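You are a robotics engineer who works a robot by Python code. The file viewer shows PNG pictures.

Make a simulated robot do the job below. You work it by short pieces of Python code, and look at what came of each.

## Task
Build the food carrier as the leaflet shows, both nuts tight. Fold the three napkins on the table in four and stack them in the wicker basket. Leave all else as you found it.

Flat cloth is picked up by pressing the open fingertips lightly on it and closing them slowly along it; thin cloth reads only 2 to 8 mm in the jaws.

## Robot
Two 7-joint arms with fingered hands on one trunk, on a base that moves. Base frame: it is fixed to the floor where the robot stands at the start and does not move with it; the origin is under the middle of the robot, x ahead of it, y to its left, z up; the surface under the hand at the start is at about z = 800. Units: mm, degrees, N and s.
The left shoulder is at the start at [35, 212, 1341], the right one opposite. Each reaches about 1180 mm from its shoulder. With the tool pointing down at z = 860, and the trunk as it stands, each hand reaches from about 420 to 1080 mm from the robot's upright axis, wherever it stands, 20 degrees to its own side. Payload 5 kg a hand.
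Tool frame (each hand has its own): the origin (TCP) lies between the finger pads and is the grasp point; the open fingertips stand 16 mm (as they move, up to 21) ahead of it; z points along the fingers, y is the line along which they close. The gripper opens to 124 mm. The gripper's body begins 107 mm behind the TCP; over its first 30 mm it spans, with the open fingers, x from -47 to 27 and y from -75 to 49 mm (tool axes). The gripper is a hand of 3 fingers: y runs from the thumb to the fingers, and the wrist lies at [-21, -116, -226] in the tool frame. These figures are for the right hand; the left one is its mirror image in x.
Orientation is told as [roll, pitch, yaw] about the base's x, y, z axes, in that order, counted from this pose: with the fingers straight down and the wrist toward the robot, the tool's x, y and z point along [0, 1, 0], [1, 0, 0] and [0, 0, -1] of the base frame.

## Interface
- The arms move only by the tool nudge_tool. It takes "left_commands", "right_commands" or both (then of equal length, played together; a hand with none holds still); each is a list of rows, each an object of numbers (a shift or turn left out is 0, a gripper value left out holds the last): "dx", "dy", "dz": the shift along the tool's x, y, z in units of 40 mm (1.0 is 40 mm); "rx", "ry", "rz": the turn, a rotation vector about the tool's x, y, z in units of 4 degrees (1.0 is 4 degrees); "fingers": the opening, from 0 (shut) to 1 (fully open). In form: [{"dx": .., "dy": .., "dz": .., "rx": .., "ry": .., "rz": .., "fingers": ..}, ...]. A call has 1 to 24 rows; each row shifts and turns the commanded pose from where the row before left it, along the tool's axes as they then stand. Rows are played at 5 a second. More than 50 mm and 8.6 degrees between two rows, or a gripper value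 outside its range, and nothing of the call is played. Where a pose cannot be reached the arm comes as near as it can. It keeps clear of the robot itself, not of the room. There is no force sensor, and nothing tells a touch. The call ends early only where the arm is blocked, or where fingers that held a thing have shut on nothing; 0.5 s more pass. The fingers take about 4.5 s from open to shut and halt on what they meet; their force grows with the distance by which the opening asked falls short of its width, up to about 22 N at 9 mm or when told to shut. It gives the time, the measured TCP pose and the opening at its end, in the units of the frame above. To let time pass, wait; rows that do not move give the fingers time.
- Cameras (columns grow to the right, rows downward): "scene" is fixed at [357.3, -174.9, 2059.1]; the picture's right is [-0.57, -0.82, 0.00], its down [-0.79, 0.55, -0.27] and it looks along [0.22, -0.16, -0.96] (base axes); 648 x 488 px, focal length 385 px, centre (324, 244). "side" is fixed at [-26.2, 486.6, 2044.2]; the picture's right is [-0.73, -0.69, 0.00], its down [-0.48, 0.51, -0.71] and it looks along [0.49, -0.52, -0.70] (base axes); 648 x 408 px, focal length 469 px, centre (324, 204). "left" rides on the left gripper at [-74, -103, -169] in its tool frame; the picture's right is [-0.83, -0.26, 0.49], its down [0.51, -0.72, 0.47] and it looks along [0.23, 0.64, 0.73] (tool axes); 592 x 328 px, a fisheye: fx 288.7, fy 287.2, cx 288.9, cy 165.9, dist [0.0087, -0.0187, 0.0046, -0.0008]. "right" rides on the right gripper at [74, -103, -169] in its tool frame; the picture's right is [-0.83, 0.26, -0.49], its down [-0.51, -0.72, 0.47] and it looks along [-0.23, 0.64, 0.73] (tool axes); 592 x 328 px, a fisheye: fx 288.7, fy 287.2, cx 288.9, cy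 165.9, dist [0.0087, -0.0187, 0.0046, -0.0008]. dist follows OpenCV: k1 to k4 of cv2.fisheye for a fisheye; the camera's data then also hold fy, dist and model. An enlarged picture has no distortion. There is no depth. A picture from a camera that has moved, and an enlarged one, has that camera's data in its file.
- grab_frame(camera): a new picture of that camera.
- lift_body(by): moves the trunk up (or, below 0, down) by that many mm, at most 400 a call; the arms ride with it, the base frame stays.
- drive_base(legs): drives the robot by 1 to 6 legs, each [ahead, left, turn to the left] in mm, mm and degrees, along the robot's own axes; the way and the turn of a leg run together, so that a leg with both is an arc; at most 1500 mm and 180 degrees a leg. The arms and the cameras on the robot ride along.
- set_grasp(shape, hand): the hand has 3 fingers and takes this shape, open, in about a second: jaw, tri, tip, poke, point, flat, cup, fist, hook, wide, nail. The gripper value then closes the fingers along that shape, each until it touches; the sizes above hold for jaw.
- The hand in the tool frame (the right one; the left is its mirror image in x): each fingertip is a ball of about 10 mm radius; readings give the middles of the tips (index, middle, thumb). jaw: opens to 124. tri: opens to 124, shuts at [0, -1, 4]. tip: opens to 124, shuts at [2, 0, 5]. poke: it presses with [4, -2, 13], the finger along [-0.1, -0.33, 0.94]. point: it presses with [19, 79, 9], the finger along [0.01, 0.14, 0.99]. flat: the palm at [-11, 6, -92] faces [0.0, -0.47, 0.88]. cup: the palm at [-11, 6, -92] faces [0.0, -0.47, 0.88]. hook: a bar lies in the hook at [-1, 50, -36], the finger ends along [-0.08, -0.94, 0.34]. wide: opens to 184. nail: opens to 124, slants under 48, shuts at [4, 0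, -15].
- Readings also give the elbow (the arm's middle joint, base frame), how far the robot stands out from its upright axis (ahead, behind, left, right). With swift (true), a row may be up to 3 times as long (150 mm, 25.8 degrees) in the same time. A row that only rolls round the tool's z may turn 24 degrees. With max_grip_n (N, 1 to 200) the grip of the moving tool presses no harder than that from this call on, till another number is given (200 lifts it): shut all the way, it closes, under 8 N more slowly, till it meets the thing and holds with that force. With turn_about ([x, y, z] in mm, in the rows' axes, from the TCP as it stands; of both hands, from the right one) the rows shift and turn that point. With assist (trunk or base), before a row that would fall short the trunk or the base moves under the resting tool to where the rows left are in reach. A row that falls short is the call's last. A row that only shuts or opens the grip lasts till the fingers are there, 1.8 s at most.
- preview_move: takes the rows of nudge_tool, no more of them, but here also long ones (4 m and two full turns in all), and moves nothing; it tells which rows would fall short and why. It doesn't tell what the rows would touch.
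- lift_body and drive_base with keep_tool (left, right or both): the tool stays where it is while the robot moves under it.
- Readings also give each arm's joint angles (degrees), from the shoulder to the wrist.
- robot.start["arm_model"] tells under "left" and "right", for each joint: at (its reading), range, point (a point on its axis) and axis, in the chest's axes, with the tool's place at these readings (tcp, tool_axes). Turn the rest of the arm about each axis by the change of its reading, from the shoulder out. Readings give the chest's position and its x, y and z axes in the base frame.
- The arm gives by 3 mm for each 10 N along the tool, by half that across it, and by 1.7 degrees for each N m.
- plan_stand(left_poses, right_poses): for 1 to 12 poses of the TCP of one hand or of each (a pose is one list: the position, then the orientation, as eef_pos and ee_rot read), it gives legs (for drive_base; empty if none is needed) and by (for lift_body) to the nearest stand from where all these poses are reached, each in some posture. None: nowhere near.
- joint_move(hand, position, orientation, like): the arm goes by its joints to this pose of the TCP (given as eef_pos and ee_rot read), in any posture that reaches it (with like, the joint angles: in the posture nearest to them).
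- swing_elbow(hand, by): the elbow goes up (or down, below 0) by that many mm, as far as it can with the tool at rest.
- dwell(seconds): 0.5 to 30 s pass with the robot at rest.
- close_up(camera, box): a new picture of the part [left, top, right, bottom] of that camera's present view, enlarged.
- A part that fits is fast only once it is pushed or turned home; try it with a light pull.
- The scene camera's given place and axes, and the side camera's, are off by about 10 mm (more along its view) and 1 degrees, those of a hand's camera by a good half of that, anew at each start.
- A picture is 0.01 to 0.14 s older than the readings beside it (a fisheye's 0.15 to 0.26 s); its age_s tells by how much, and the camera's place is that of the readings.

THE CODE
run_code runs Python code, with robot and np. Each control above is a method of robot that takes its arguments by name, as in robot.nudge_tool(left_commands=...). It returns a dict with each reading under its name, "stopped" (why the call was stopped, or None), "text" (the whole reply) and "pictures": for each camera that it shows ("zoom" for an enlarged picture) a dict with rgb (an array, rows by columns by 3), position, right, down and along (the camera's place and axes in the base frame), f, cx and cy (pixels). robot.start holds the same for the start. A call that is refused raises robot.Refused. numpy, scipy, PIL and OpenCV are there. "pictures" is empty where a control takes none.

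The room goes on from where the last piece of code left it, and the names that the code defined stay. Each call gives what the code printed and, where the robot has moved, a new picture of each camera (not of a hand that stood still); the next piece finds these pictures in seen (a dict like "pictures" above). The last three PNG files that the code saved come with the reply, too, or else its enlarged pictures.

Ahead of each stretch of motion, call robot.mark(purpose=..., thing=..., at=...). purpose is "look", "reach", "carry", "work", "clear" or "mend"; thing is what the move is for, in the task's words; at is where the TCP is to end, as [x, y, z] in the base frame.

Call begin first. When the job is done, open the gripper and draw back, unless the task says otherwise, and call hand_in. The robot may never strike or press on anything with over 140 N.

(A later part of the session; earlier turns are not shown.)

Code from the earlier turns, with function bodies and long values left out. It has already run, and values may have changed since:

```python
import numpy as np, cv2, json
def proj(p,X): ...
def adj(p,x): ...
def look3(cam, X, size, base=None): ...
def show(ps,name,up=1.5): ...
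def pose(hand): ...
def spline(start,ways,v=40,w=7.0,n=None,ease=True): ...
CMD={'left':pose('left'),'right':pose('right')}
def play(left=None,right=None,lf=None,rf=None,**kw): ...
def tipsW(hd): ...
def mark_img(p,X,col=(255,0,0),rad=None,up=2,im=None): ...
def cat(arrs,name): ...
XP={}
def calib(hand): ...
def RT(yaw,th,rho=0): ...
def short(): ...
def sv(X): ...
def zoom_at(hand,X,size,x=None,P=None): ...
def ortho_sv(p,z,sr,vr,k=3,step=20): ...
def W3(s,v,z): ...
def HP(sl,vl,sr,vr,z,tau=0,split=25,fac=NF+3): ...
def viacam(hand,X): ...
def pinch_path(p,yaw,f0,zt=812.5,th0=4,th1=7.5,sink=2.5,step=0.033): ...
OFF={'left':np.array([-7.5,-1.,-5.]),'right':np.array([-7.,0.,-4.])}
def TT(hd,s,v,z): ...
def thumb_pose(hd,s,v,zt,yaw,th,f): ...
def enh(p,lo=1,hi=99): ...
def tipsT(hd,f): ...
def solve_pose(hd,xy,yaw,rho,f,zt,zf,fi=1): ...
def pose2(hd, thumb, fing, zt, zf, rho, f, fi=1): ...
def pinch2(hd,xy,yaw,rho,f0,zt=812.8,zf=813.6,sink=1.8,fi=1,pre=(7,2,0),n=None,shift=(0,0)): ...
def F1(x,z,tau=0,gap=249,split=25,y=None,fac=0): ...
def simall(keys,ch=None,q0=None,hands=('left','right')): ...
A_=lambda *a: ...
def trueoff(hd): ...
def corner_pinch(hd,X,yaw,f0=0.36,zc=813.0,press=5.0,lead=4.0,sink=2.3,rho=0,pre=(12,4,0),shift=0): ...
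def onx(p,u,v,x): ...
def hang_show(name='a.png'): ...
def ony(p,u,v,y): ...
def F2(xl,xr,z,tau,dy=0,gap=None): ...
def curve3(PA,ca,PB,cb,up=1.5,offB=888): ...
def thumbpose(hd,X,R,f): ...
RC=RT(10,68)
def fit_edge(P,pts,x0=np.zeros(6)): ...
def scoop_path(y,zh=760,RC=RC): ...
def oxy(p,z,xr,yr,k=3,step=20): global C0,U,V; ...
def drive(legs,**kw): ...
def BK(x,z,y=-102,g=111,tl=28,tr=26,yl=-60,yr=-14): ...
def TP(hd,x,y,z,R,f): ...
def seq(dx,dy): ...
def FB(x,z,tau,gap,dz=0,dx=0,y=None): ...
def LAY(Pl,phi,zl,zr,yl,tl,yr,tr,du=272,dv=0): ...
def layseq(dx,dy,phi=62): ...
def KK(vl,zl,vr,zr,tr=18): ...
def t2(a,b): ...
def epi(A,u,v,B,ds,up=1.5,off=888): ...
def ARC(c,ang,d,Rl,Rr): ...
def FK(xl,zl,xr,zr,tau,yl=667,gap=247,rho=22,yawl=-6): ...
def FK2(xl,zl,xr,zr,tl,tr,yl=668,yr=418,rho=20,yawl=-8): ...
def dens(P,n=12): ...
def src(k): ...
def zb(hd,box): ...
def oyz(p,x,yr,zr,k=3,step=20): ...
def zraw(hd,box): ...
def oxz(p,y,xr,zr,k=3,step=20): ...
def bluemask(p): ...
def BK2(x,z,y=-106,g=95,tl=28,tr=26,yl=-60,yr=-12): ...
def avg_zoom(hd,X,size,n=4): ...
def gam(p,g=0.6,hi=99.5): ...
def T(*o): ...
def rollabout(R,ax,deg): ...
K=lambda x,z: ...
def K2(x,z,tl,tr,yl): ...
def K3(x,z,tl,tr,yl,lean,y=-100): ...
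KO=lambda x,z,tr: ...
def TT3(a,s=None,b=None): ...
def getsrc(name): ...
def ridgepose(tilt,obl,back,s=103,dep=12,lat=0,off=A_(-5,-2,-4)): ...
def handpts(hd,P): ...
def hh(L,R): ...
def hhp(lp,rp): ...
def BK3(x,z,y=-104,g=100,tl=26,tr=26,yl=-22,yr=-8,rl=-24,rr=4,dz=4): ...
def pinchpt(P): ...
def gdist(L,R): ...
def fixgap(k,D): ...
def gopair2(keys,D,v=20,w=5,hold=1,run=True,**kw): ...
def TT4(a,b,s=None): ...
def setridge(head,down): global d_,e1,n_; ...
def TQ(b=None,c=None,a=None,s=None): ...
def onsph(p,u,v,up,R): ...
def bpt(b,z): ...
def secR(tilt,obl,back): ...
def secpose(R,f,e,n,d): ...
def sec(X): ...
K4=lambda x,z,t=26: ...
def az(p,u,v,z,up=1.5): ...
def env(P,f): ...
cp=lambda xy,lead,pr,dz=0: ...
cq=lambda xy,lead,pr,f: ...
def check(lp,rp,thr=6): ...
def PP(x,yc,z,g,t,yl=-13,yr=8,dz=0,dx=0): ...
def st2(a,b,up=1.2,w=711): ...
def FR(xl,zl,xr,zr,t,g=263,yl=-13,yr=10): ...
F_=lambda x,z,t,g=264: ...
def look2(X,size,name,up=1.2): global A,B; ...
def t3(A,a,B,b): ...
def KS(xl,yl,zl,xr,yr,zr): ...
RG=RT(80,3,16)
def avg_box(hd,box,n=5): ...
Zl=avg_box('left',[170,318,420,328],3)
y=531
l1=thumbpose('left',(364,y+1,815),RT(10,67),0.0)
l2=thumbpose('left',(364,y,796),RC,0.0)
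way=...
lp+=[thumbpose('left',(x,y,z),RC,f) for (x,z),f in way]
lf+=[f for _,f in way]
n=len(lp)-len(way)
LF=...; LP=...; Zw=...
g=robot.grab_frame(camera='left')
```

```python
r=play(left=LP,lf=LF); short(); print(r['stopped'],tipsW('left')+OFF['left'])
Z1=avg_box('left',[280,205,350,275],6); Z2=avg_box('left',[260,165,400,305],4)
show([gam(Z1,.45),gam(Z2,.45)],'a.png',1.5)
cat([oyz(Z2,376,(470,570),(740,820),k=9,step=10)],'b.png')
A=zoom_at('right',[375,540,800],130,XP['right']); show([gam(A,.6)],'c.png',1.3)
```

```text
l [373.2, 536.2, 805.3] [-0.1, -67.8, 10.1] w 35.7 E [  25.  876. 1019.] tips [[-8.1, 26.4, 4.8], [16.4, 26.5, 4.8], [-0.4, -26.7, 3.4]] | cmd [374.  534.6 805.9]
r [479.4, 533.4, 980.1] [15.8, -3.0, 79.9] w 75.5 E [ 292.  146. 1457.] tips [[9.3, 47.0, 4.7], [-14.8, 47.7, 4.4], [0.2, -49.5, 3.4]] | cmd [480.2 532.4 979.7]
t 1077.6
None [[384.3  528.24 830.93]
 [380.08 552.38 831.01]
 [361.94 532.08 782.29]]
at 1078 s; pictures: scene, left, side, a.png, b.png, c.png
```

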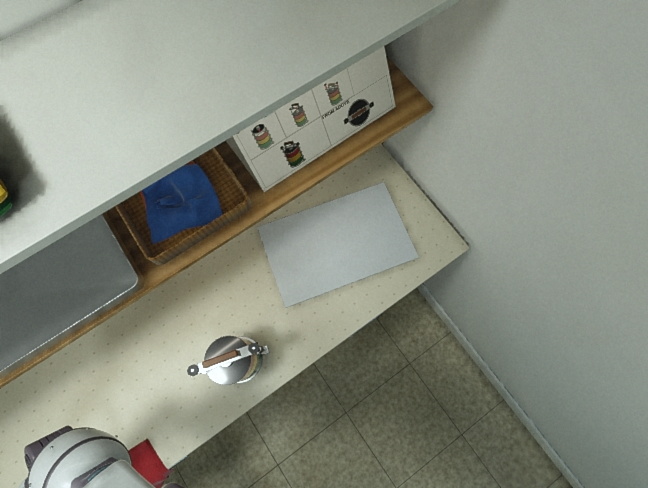

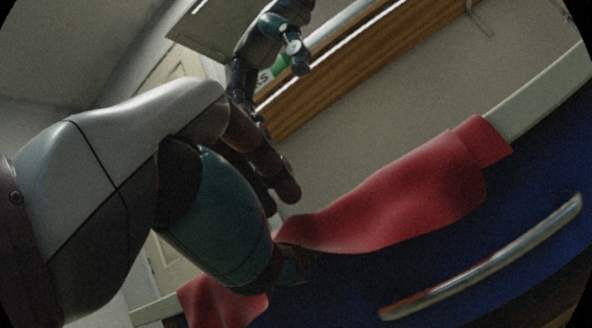

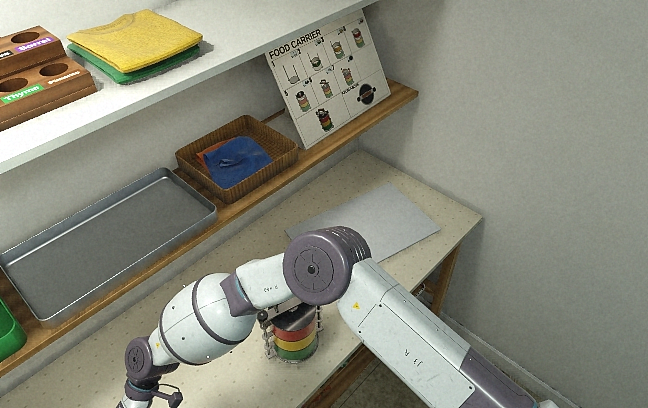

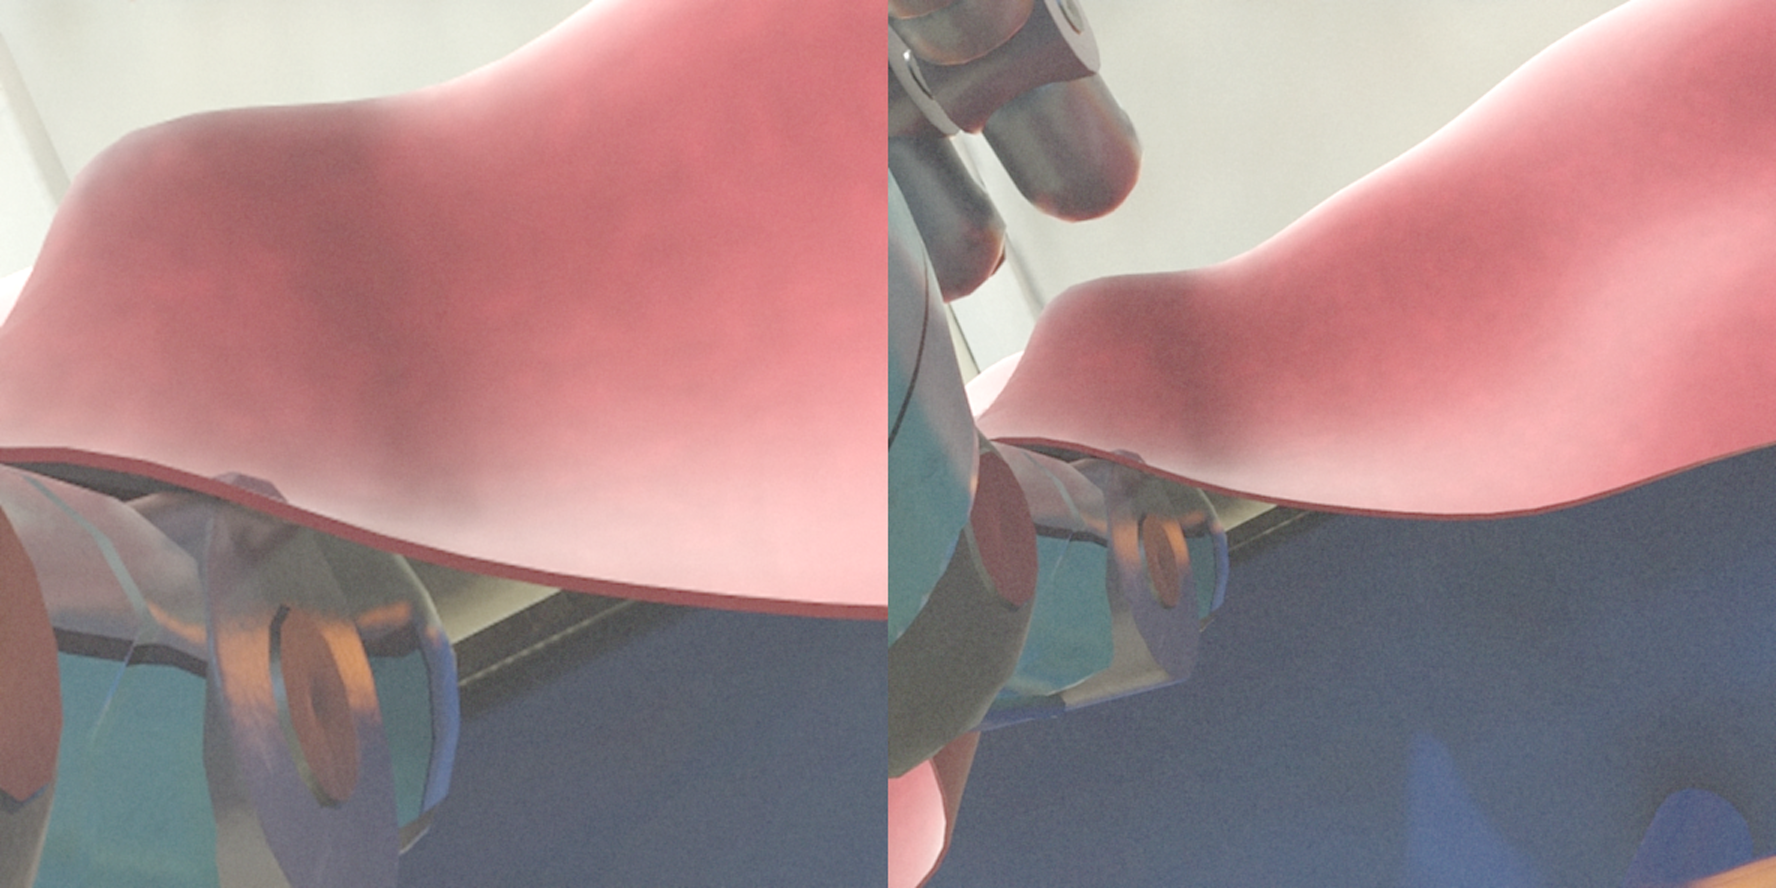

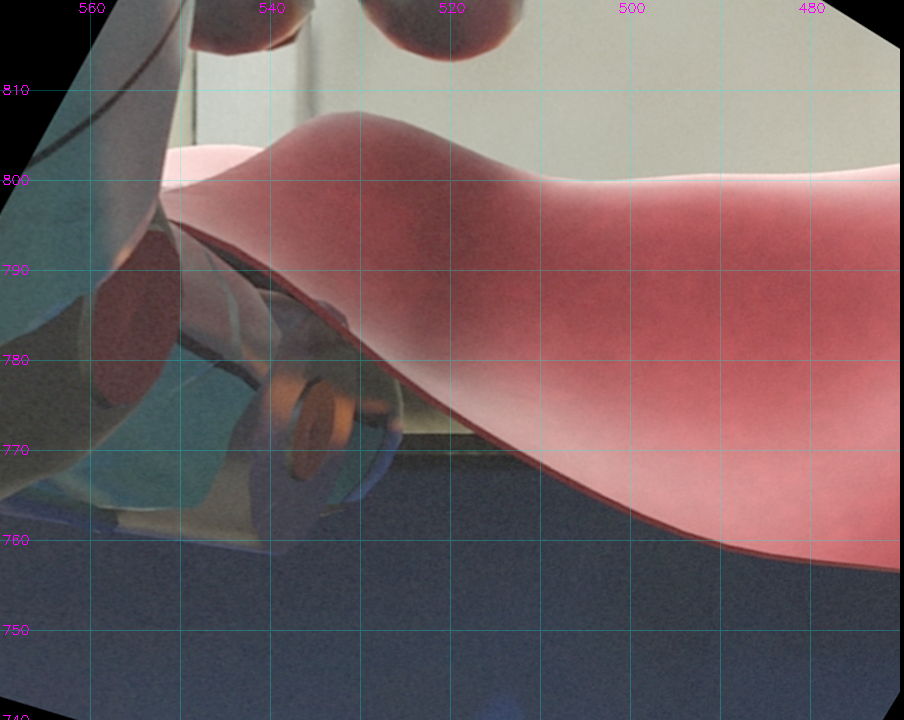

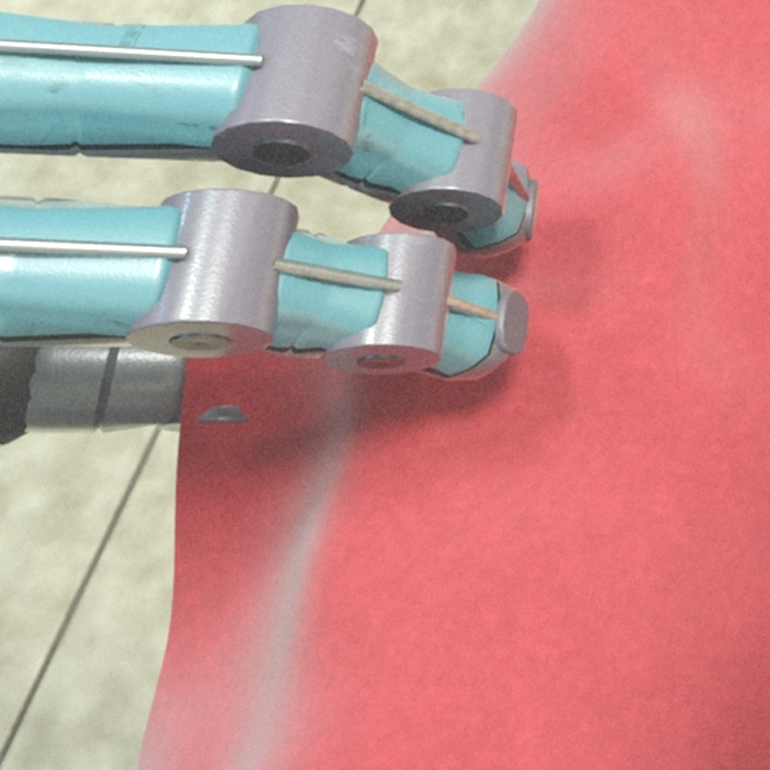

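```python
y=531
way=[((363.5,786),0.23),((364,790),0.19),((364.5,793),0.15),((365,795),0.11),((365,795),0.07),((365,795),0.04)]
lp=[thumbpose('left',(x,y,z),RC,f) for (x,z),f in way]; lf=[f for _,f in way][:-1]+[0.0]
lp+=[lp[-1]]*3
r=play(left=lp,lf=lf); short()
robot.mark(purpose='work',thing='red napkin: second fold',at=[374,537,845])
l1=(CMD['left'][0]+[-1,0,16],CMD['left'][1]); l2=(A_(374,537,845),RT(10,66))
lp=spline(CMD['left'],[l1,l2],v=10)
if check(lp,None):
    r=play(left=lp+[lp[-1]]*2); short()
    Z2=avg_box('left',[230,170,388,328],4); Zl=avg_box('left',[170,318,460,328],3)
    show([gam(Z2,.45),gam(Zl,.45)],'a.png',1.5)
```

```text
l [369.7, 534.1, 805.8] [-0.2, -67.9, 10.2] w 6.8 E [  23.  875. 1018.] tips [[-8.6, 10.7, 3.5], [16.3, 7.9, 2.5], [0.3, -7.6, 0.6]] | cmd [370.5 533.7 806.1]
r [479.3, 533.3, 980.0] [15.8, -3.0, 79.9] w 75.5 E [ 292.  146. 1456.] tips [[9.3, 47.0, 4.7], [-14.8, 47.7, 4.4], [0.2, -49.5, 3.4]] | cmd [480.2 532.4 979.7]
t 1081.2
L err   0 clr  408 carrier2@4/5 mg  19 j6 q [48, 46, -94, 109, -69, -94, 114] E [25, 894, 1038]
l [373.2, 538.1, 845.3] [-0.6, -66.0, 10.6] w 3.4 E [  24.  895. 1038.] tips [[-8.4, 10.2, 3.9], [15.2, 8.1, 2.9], [0.3, -7.6, 0.6]] | cmd [374. 537. 845.]
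r [479.4, 533.3, 980.1] [15.8, -3.0, 79.9] w 75.5 E [ 291.  146. 1457.] tips [[9.3, 47.0, 4.7], [-14.8, 47.7, 4.4], [0.2, -49.5, 3.4]] | cmd [480.2 532.4 979.7]
t 1083.1
at 1083 s; pictures: scene, left, side, a.png
```

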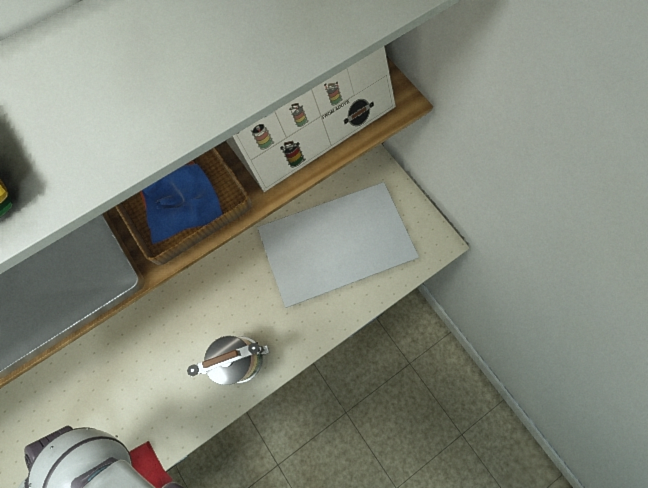

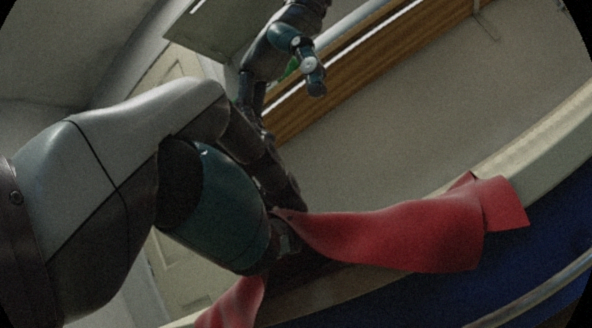

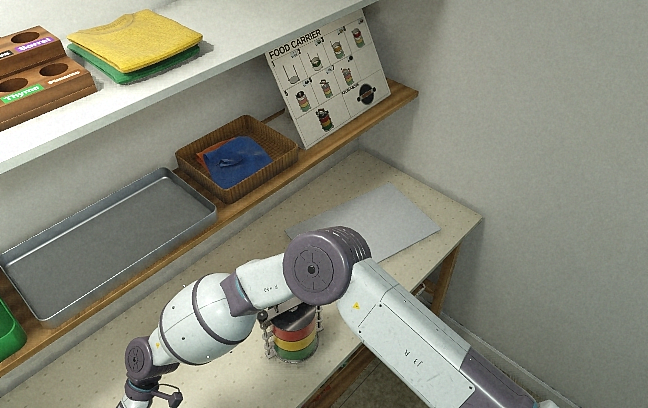

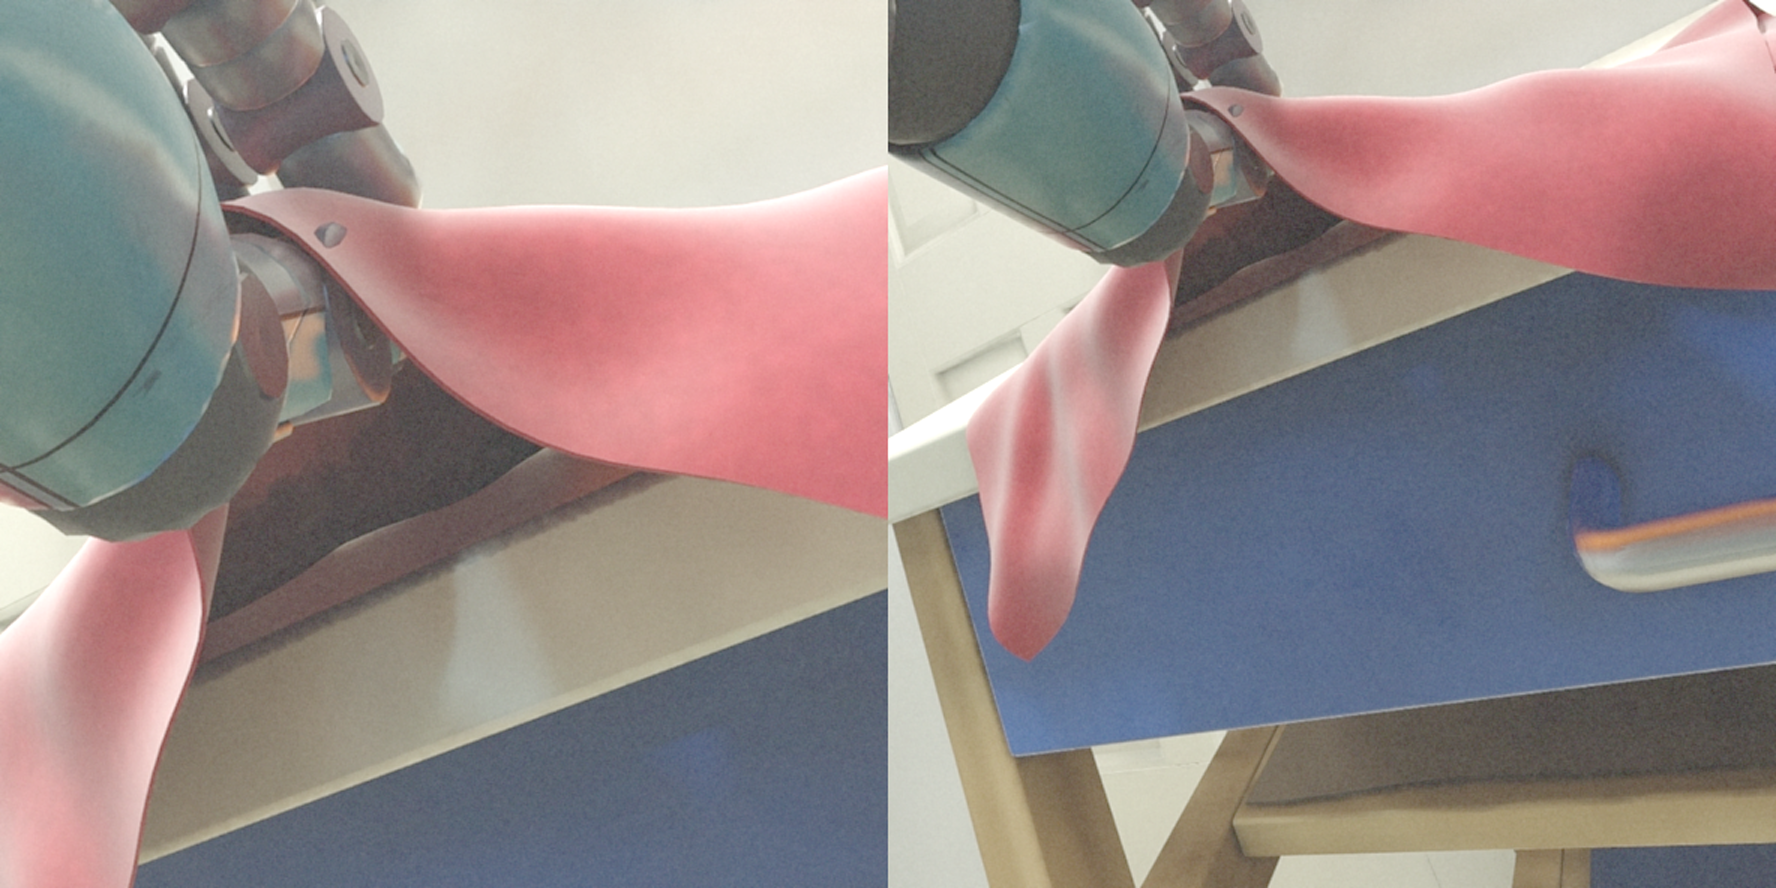

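```python
Z3=avg_box('left',[262,228,352,318],12)
a=Z3['rgb'].astype(float); im=np.clip((a/60.)**0.7*255,0,255).astype(np.uint8)
show([im],'a.png',1.8); print(Z3['position'])
for u,v in((340,547),(470,492),(545,450),(215,622),(400,605)): print(az(Z2,u,v,800-3).round(0))
A=zoom_at('right',[400,545,820],220,XP['right']); zs=look3('scene',[400,430,800],160); show([gam(A,.6),gam(zs,.6)],'b.png',1.3)
```

```text
[192.3 432.1 819.7]
[475. 620. 797.]
[462. 577. 797.]
[478. 564. 797.]
[438. 632. 797.]
[356. 537. 797.]
at 1083 s; pictures: a.png, b.png
```

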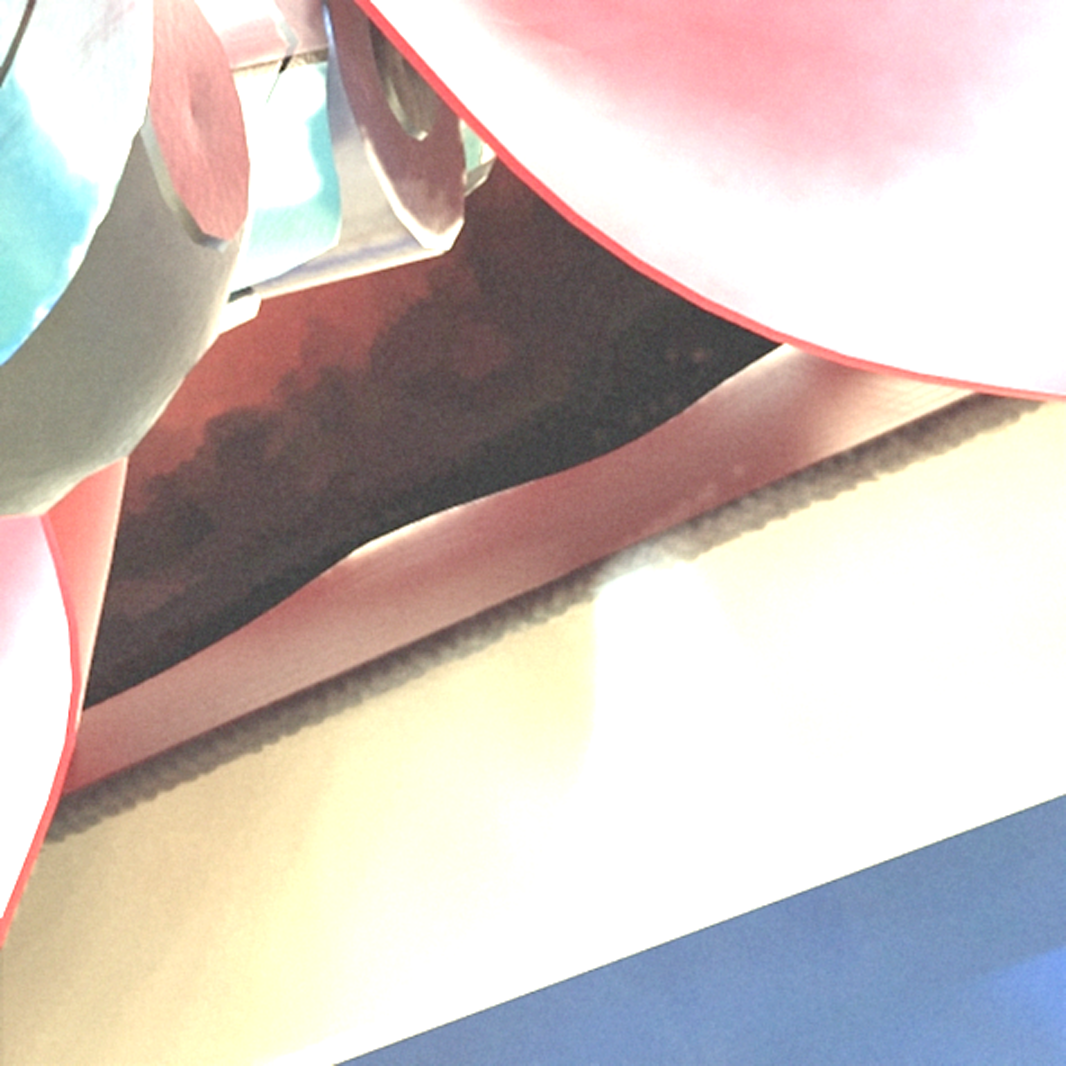

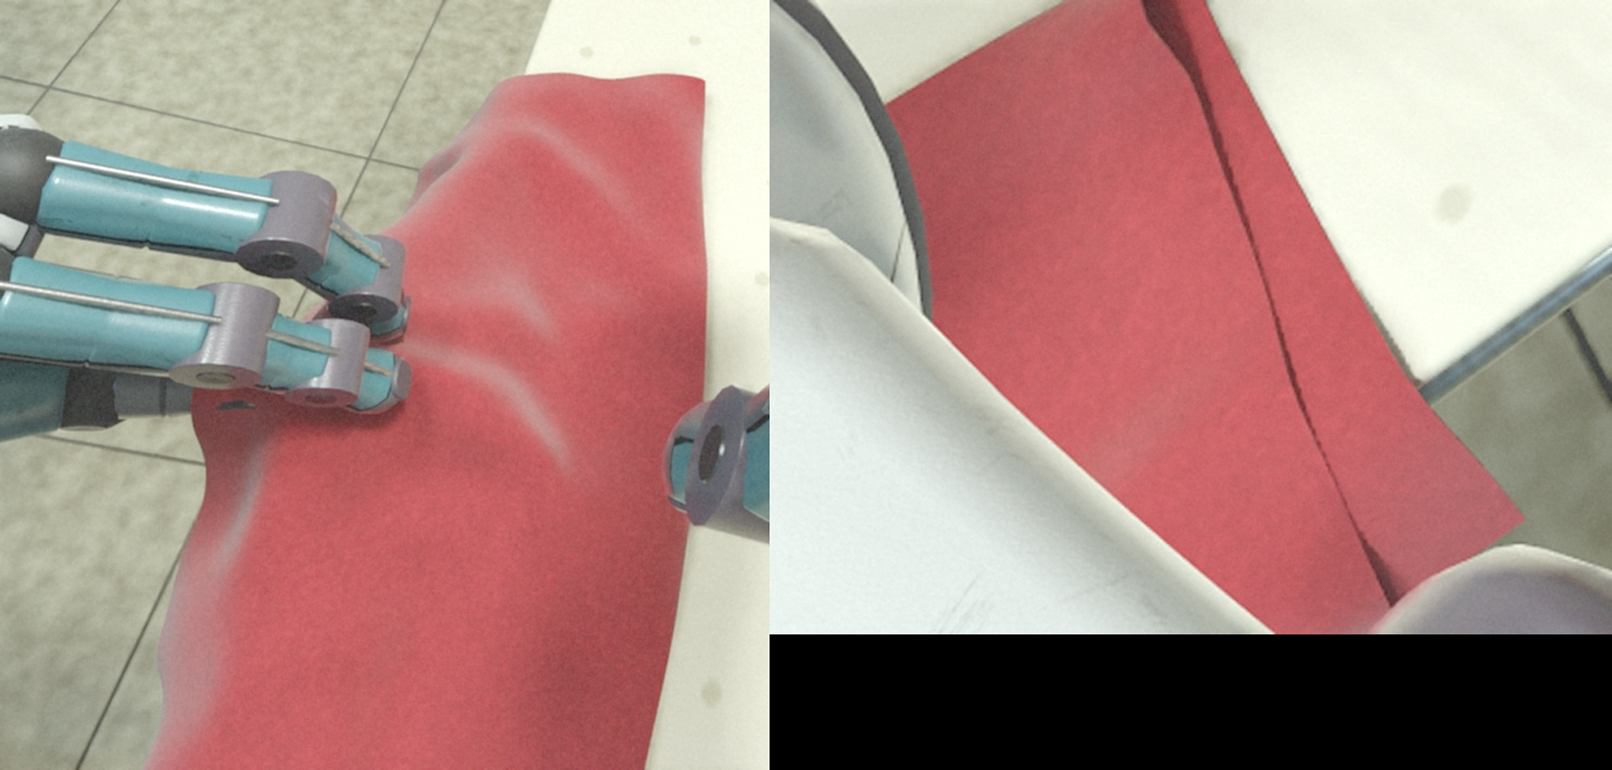

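```python
robot.mark(purpose='work',thing='red napkin: second fold',at=[398,546,995])
lp=spline(CMD['left'],[(A_(385,542,905),RT(9,60)),(A_(398,546,995),RT(8,52))],v=15)
print(hhp(lp,[CMD['right']]))
if check(lp,None):
    r=play(left=lp+[lp[-1]]*3); short()
    PR=calib('right'); print(trueoff('right'))
    A=zb('left',[150,318,490,328]); B=zoom_at('right',[440,545,900],260,XP['right'])
    show([gam(A,.5),gam(B,.6)],'a.png',1.5); S1=(A,B)
```

```text
(44, 'fing', 'fing')
L err   0 clr  381 shelf   @11/12 mg  11 j4 q [58, 56, -86, 132, -42, -87, 98] E [39, 953, 1127]
l [397.4, 547.3, 995.3] [-0.3, -52.0, 8.1] w 3.4 E [  38.  955. 1129.] tips [[-8.4, 10.2, 3.9], [15.2, 8.1, 2.9], [0.3, -7.6, 0.6]] | cmd [398. 546. 995.]
r [479.5, 533.4, 980.1] [15.8, -3.0, 79.9] w 75.5 E [ 292.  146. 1457.] tips [[9.3, 47.0, 4.7], [-14.8, 47.7, 4.4], [0.2, -49.5, 3.4]] | cmd [480.2 532.4 979.7]
t 1086.3
right pnp [-1.4 -2.1 -1.8 -0.5 -0.4  0.4] 14 0.32
[-2.89  1.23 -7.62]
at 1088 s; pictures: scene, left, side, a.png
```

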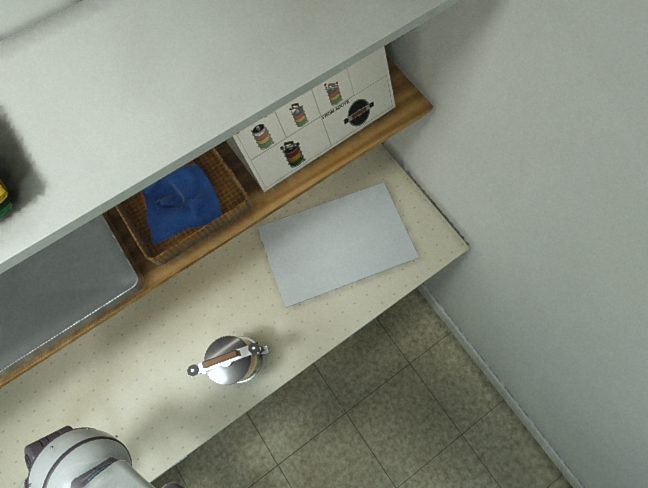

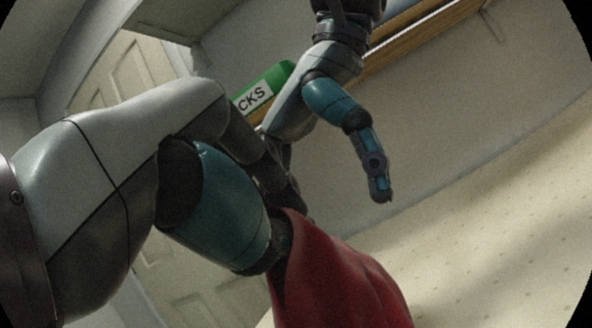

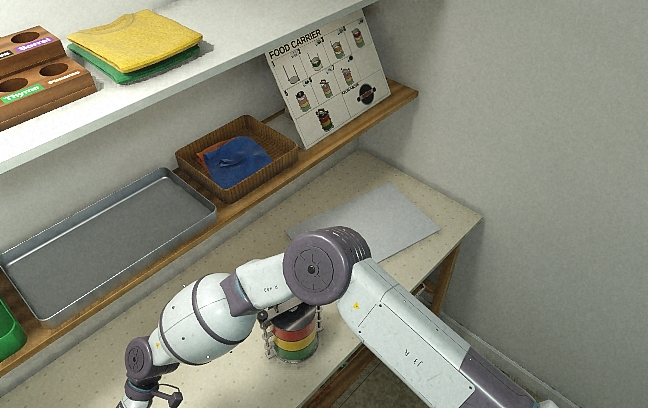

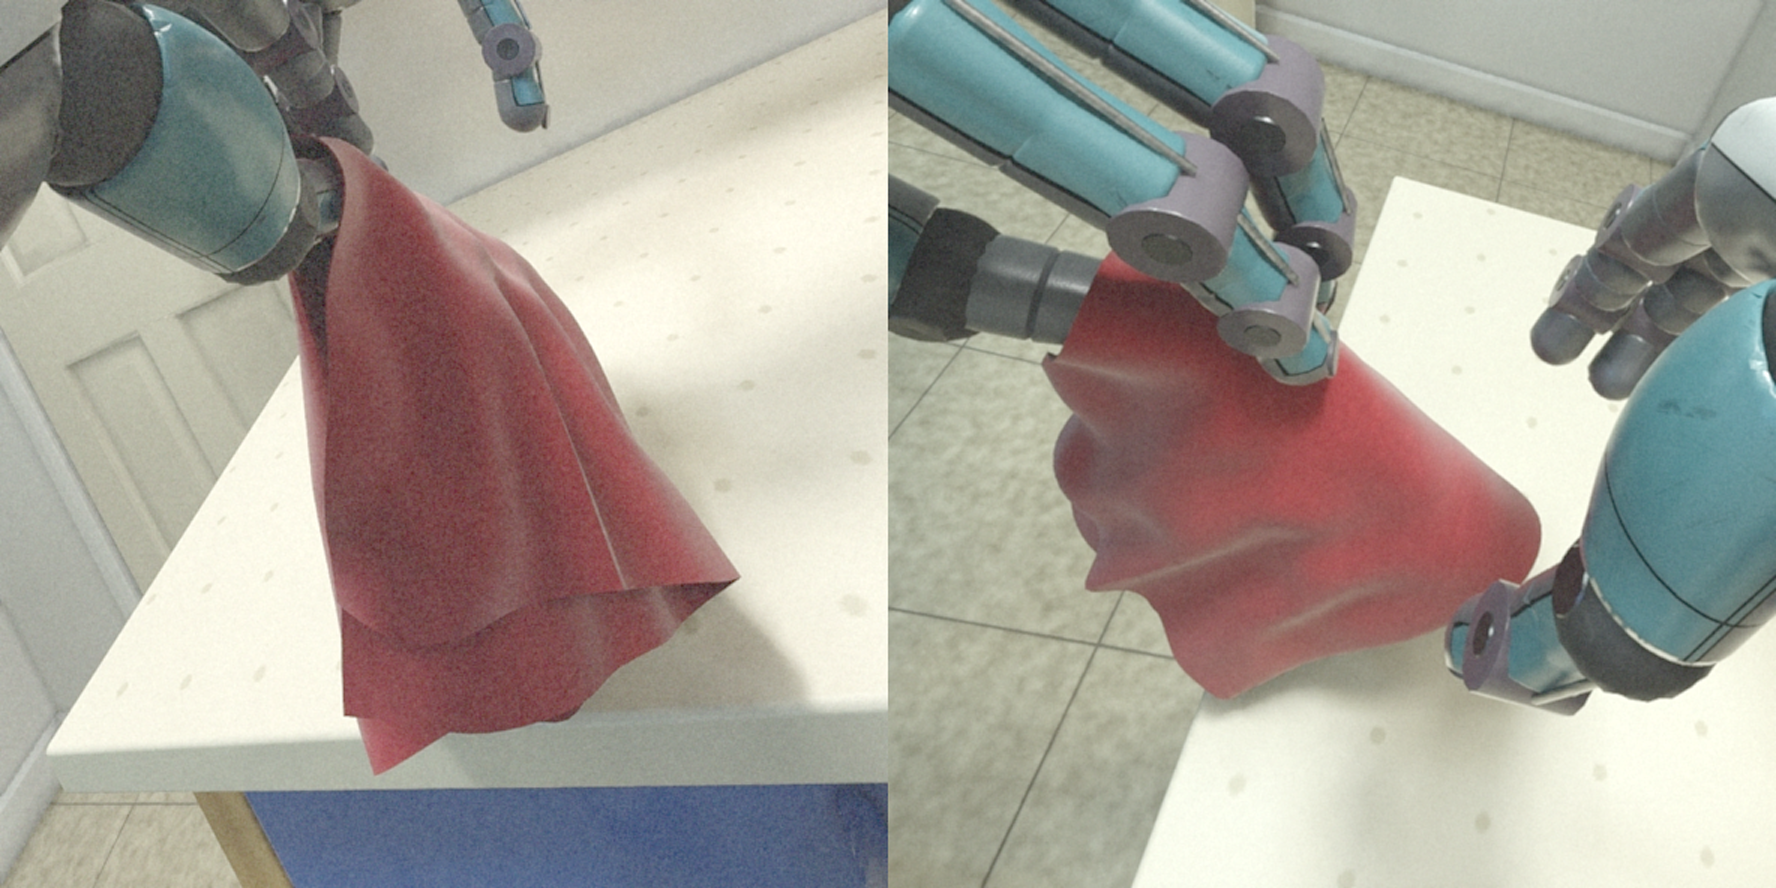

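```python
gp=pose('left')[0]
for nm,(u,v) in dict(outR=(342,604),inR=(345,715),L=(377,774),creaseR=(740,577)).items():
    print(nm,[ (lambda X:(X.round().tolist(),round(np.linalg.norm(X-gp))))(ony(A,u/1.5,v/1.5,y)) for y in (500,520,535,550,570)])
def redmask(p):
    r=p['rgb'].astype(float); return (r[...,0]>r[...,1]*1.45+3)&(r[...,0]>r[...,2]*1.2)
A2=zb('left',[240,318,420,328]); Bw=zb('right',[40,140,300,328])
show([gam(A2,.5),gam(Bw,.6)],'a.png',1.5)
xs,ys,zs_=np.arange(380,530,2.),np.arange(470,620,2.),np.arange(800,1000,2.)
G=np.stack(np.meshgrid(xs,ys,zs_,indexing='ij'),-1).reshape(-1,3); ok=np.ones(len(G),bool)
for p in(A,B):
    m=redmask(p); uv=np.round(proj(p,G)).astype(int); ins=(uv[:,0]>=0)&(uv[:,0]<m.shape[1])&(uv[:,1]>=0)&(uv[:,1]<m.shape[0]); v=np.zeros(len(G),bool); v[ins]=m[uv[ins,1],uv[ins,0]]; ok&=v
H=G[ok]
for x in range(410,520,8):
    s=H[np.abs(H[:,0]-x)<1.1]
    if len(s): t=s[s[:,2]>=s[:,2].max()-2]; s2=s[np.abs(s[:,2]-(s[:,2].max()-24))<1.1]; print(x,'top',t.mean(0).round(),'24 lower y',(s2[:,1].min(),s2[:,1].max()) if len(s2) else None)
t3(A,(740,577),B,(1228,698))
print(XP['left'],A['position'],B['position'])
```

```text
outR [([259.0, 500.0, 965.0], 150), ([278.0, 520.0, 946.0], 132), ([292.0, 535.0, 932.0], 124), ([306.0, 550.0, 918.0], 120), ([325.0, 570.0, 899.0], 122)]
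inR [([252.0, 500.0, 960.0], 157), ([269.0, 520.0, 940.0], 143), ([281.0, 535.0, 924.0], 137), ([293.0, 550.0, 909.0], 135), ([310.0, 570.0, 888.0], 140)]
L [([252.0, 500.0, 954.0], 158), ([268.0, 520.0, 931.0], 147), ([281.0, 535.0, 914.0], 143), ([293.0, 550.0, 896.0], 144), ([310.0, 570.0, 873.0], 152)]
creaseR [([425.0, 500.0, 784.0], 218), ([507.0, 520.0, 697.0], 318), ([568.0, 535.0, 632.0], 401), ([629.0, 550.0, 567.0], 487), ([711.0, 570.0, 480.0], 603)]
410 top [410. 542. 984.] 24 lower y (np.float64(528.0), np.float64(566.0))
418 top [418. 543. 985.] 24 lower y (np.float64(532.0), np.float64(560.0))
426 top [426. 542. 977.] 24 lower y (np.float64(534.0), np.float64(560.0))
434 top [434. 543. 969.] 24 lower y (np.float64(538.0), np.float64(558.0))
442 top [442. 543. 961.] 24 lower y (np.float64(534.0), np.float64(558.0))
450 top [450. 545. 955.] 24 lower y (np.float64(534.0), np.float64(560.0))
458 top [458. 547. 943.] 24 lower y (np.float64(526.0), np.float64(564.0))
466 top [466. 544. 932.] 24 lower y (np.float64(524.0), np.float64(564.0))
474 top [474. 546. 927.] 24 lower y (np.float64(526.0), np.float64(562.0))
482 top [482. 546. 923.] 24 lower y (np.float64(530.0), np.float64(560.0))
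490 top [490. 544. 907.] 24 lower y (np.float64(538.0), np.float64(566.0))
498 top [498. 561. 872.] 24 lower y (np.float64(554.0), np.float64(584.0))
506 top [506. 578. 837.] 24 lower y (np.float64(568.0), np.float64(602.0))
514 top [514. 595. 802.] 24 lower y None
[391.5 492.9 820.3] [1.1, 1.1]
[-4.11 -1.2  -2.35  0.28  0.09  0.05] [ 208.09  446.9  1015.25] [ 433.74  424.09 1155.22]
at 1088 s; pictures: a.png
```

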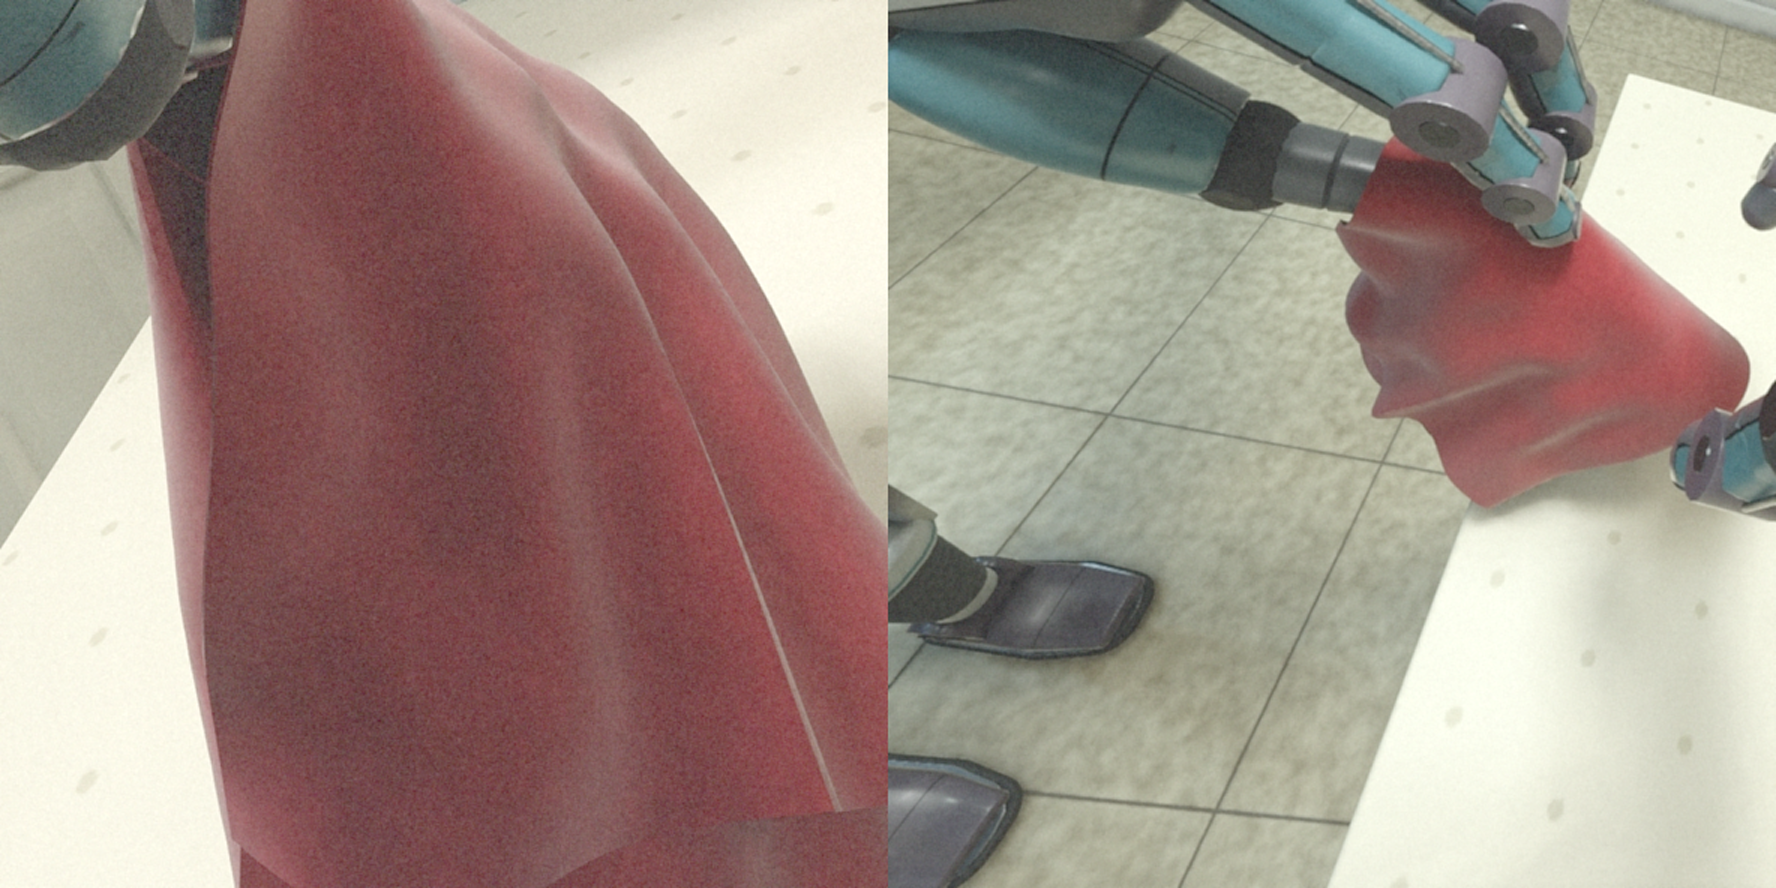

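```python
t3(A,(342,604),B,(1044,357)); t3(A,(342,604),B,(1088,588)); t3(A,(425,648),B,(1088,588)); t3(A,(345,715),B,(1044,357)); t3(A,(345,715),B,(1056,460))
Bz=avg_box('right',[40,190,160,310],4); Bz=adj(Bz,XP['right'])
Az=zoom_at('left',[325,540,880],120,XP['left'])
pts=[ony(A,u/1.5,v/1.5,y) for (u,v) in((342,604),) for y in (535,550,565,580)]
im=cv2.resize(gam(Bz,.5),None,fx=1.5,fy=1.5)
for (u,v),col in(((342,604),(255,255,0)),((345,715),(0,255,0)),((377,774),(0,0,255))):
    im=mark_img(Bz,np.array([ony(A,u/1.5,v/1.5,y) for y in (520,535,550,565,580,595)]),col=col,up=1.5,im=im)
show([im,cv2.resize(gam(Az,.5),None,fx=1.5,fy=1.5)],'a.png',1)
```

```text
[310.2 560.8 916.3] [6.4, 6.4]
[329.8 532.5 896.6] [33.2, 33.2]
[331.6 530.8 878.1] [24.0, 24.0]
[302.2 568.9 900.2] [7.9, 7.9]
[309.8 556.7 887.3] [10.9, 10.9]
at 1088 s; pictures: a.png
```

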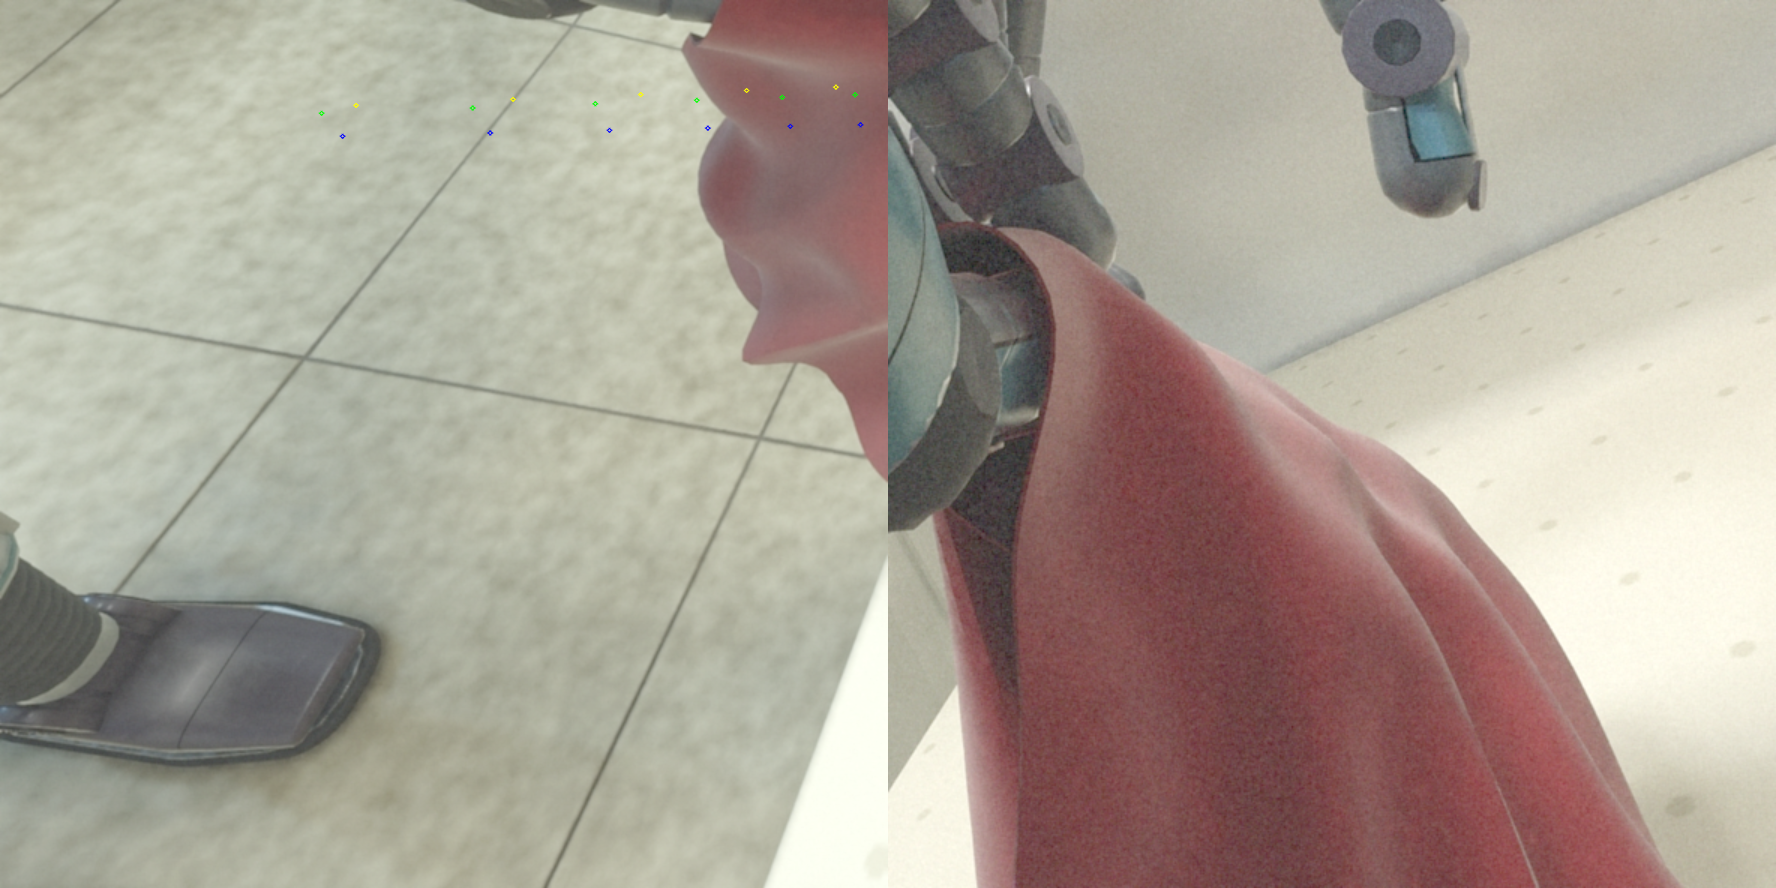

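```python
g=(A_(469,544,923),RG)
rp=spline(CMD['right'],[g],v=12); n=len(rp)
robot.mark(purpose='reach',thing='red napkin: the other end of the second fold',at=[469,544,923])
if check(None,rp):
    r=play(right=rp+[g]*8,rf=[None]*n+[0.0]); short(); print(r['stopped'])
    A=zb('left',[150,318,490,328]); B=zoom_at('right',[455,545,915],150,XP['right'])
    show([gam(A,.5),gam(B,.6)],'a.png',1.5)
```

```text
R err   0 clr  123 shelf   @0/6 mg   4 j3 q [117, 2, -142, 75, 10, 32, 104] E [300, 156, 1414]
l [397.6, 547.2, 994.9] [-0.3, -52.1, 8.1] w 3.4 E [  38.  955. 1129.] tips [[-8.4, 10.2, 3.9], [15.2, 8.1, 2.9], [0.3, -7.6, 0.6]] | cmd [398. 546. 995.]
r [468.1, 545.3, 923.7] [15.9, -2.9, 80.0] w 0.0 E [ 302.  134. 1395.] tips [[3.6, 6.0, 4.6], [-16.2, 5.1, 5.0], [-2.6, -13.9, 4.8]] | cmd [469. 544. 923.]
t 1094.4
None
at 1095 s; pictures: scene, right, side, a.png
```

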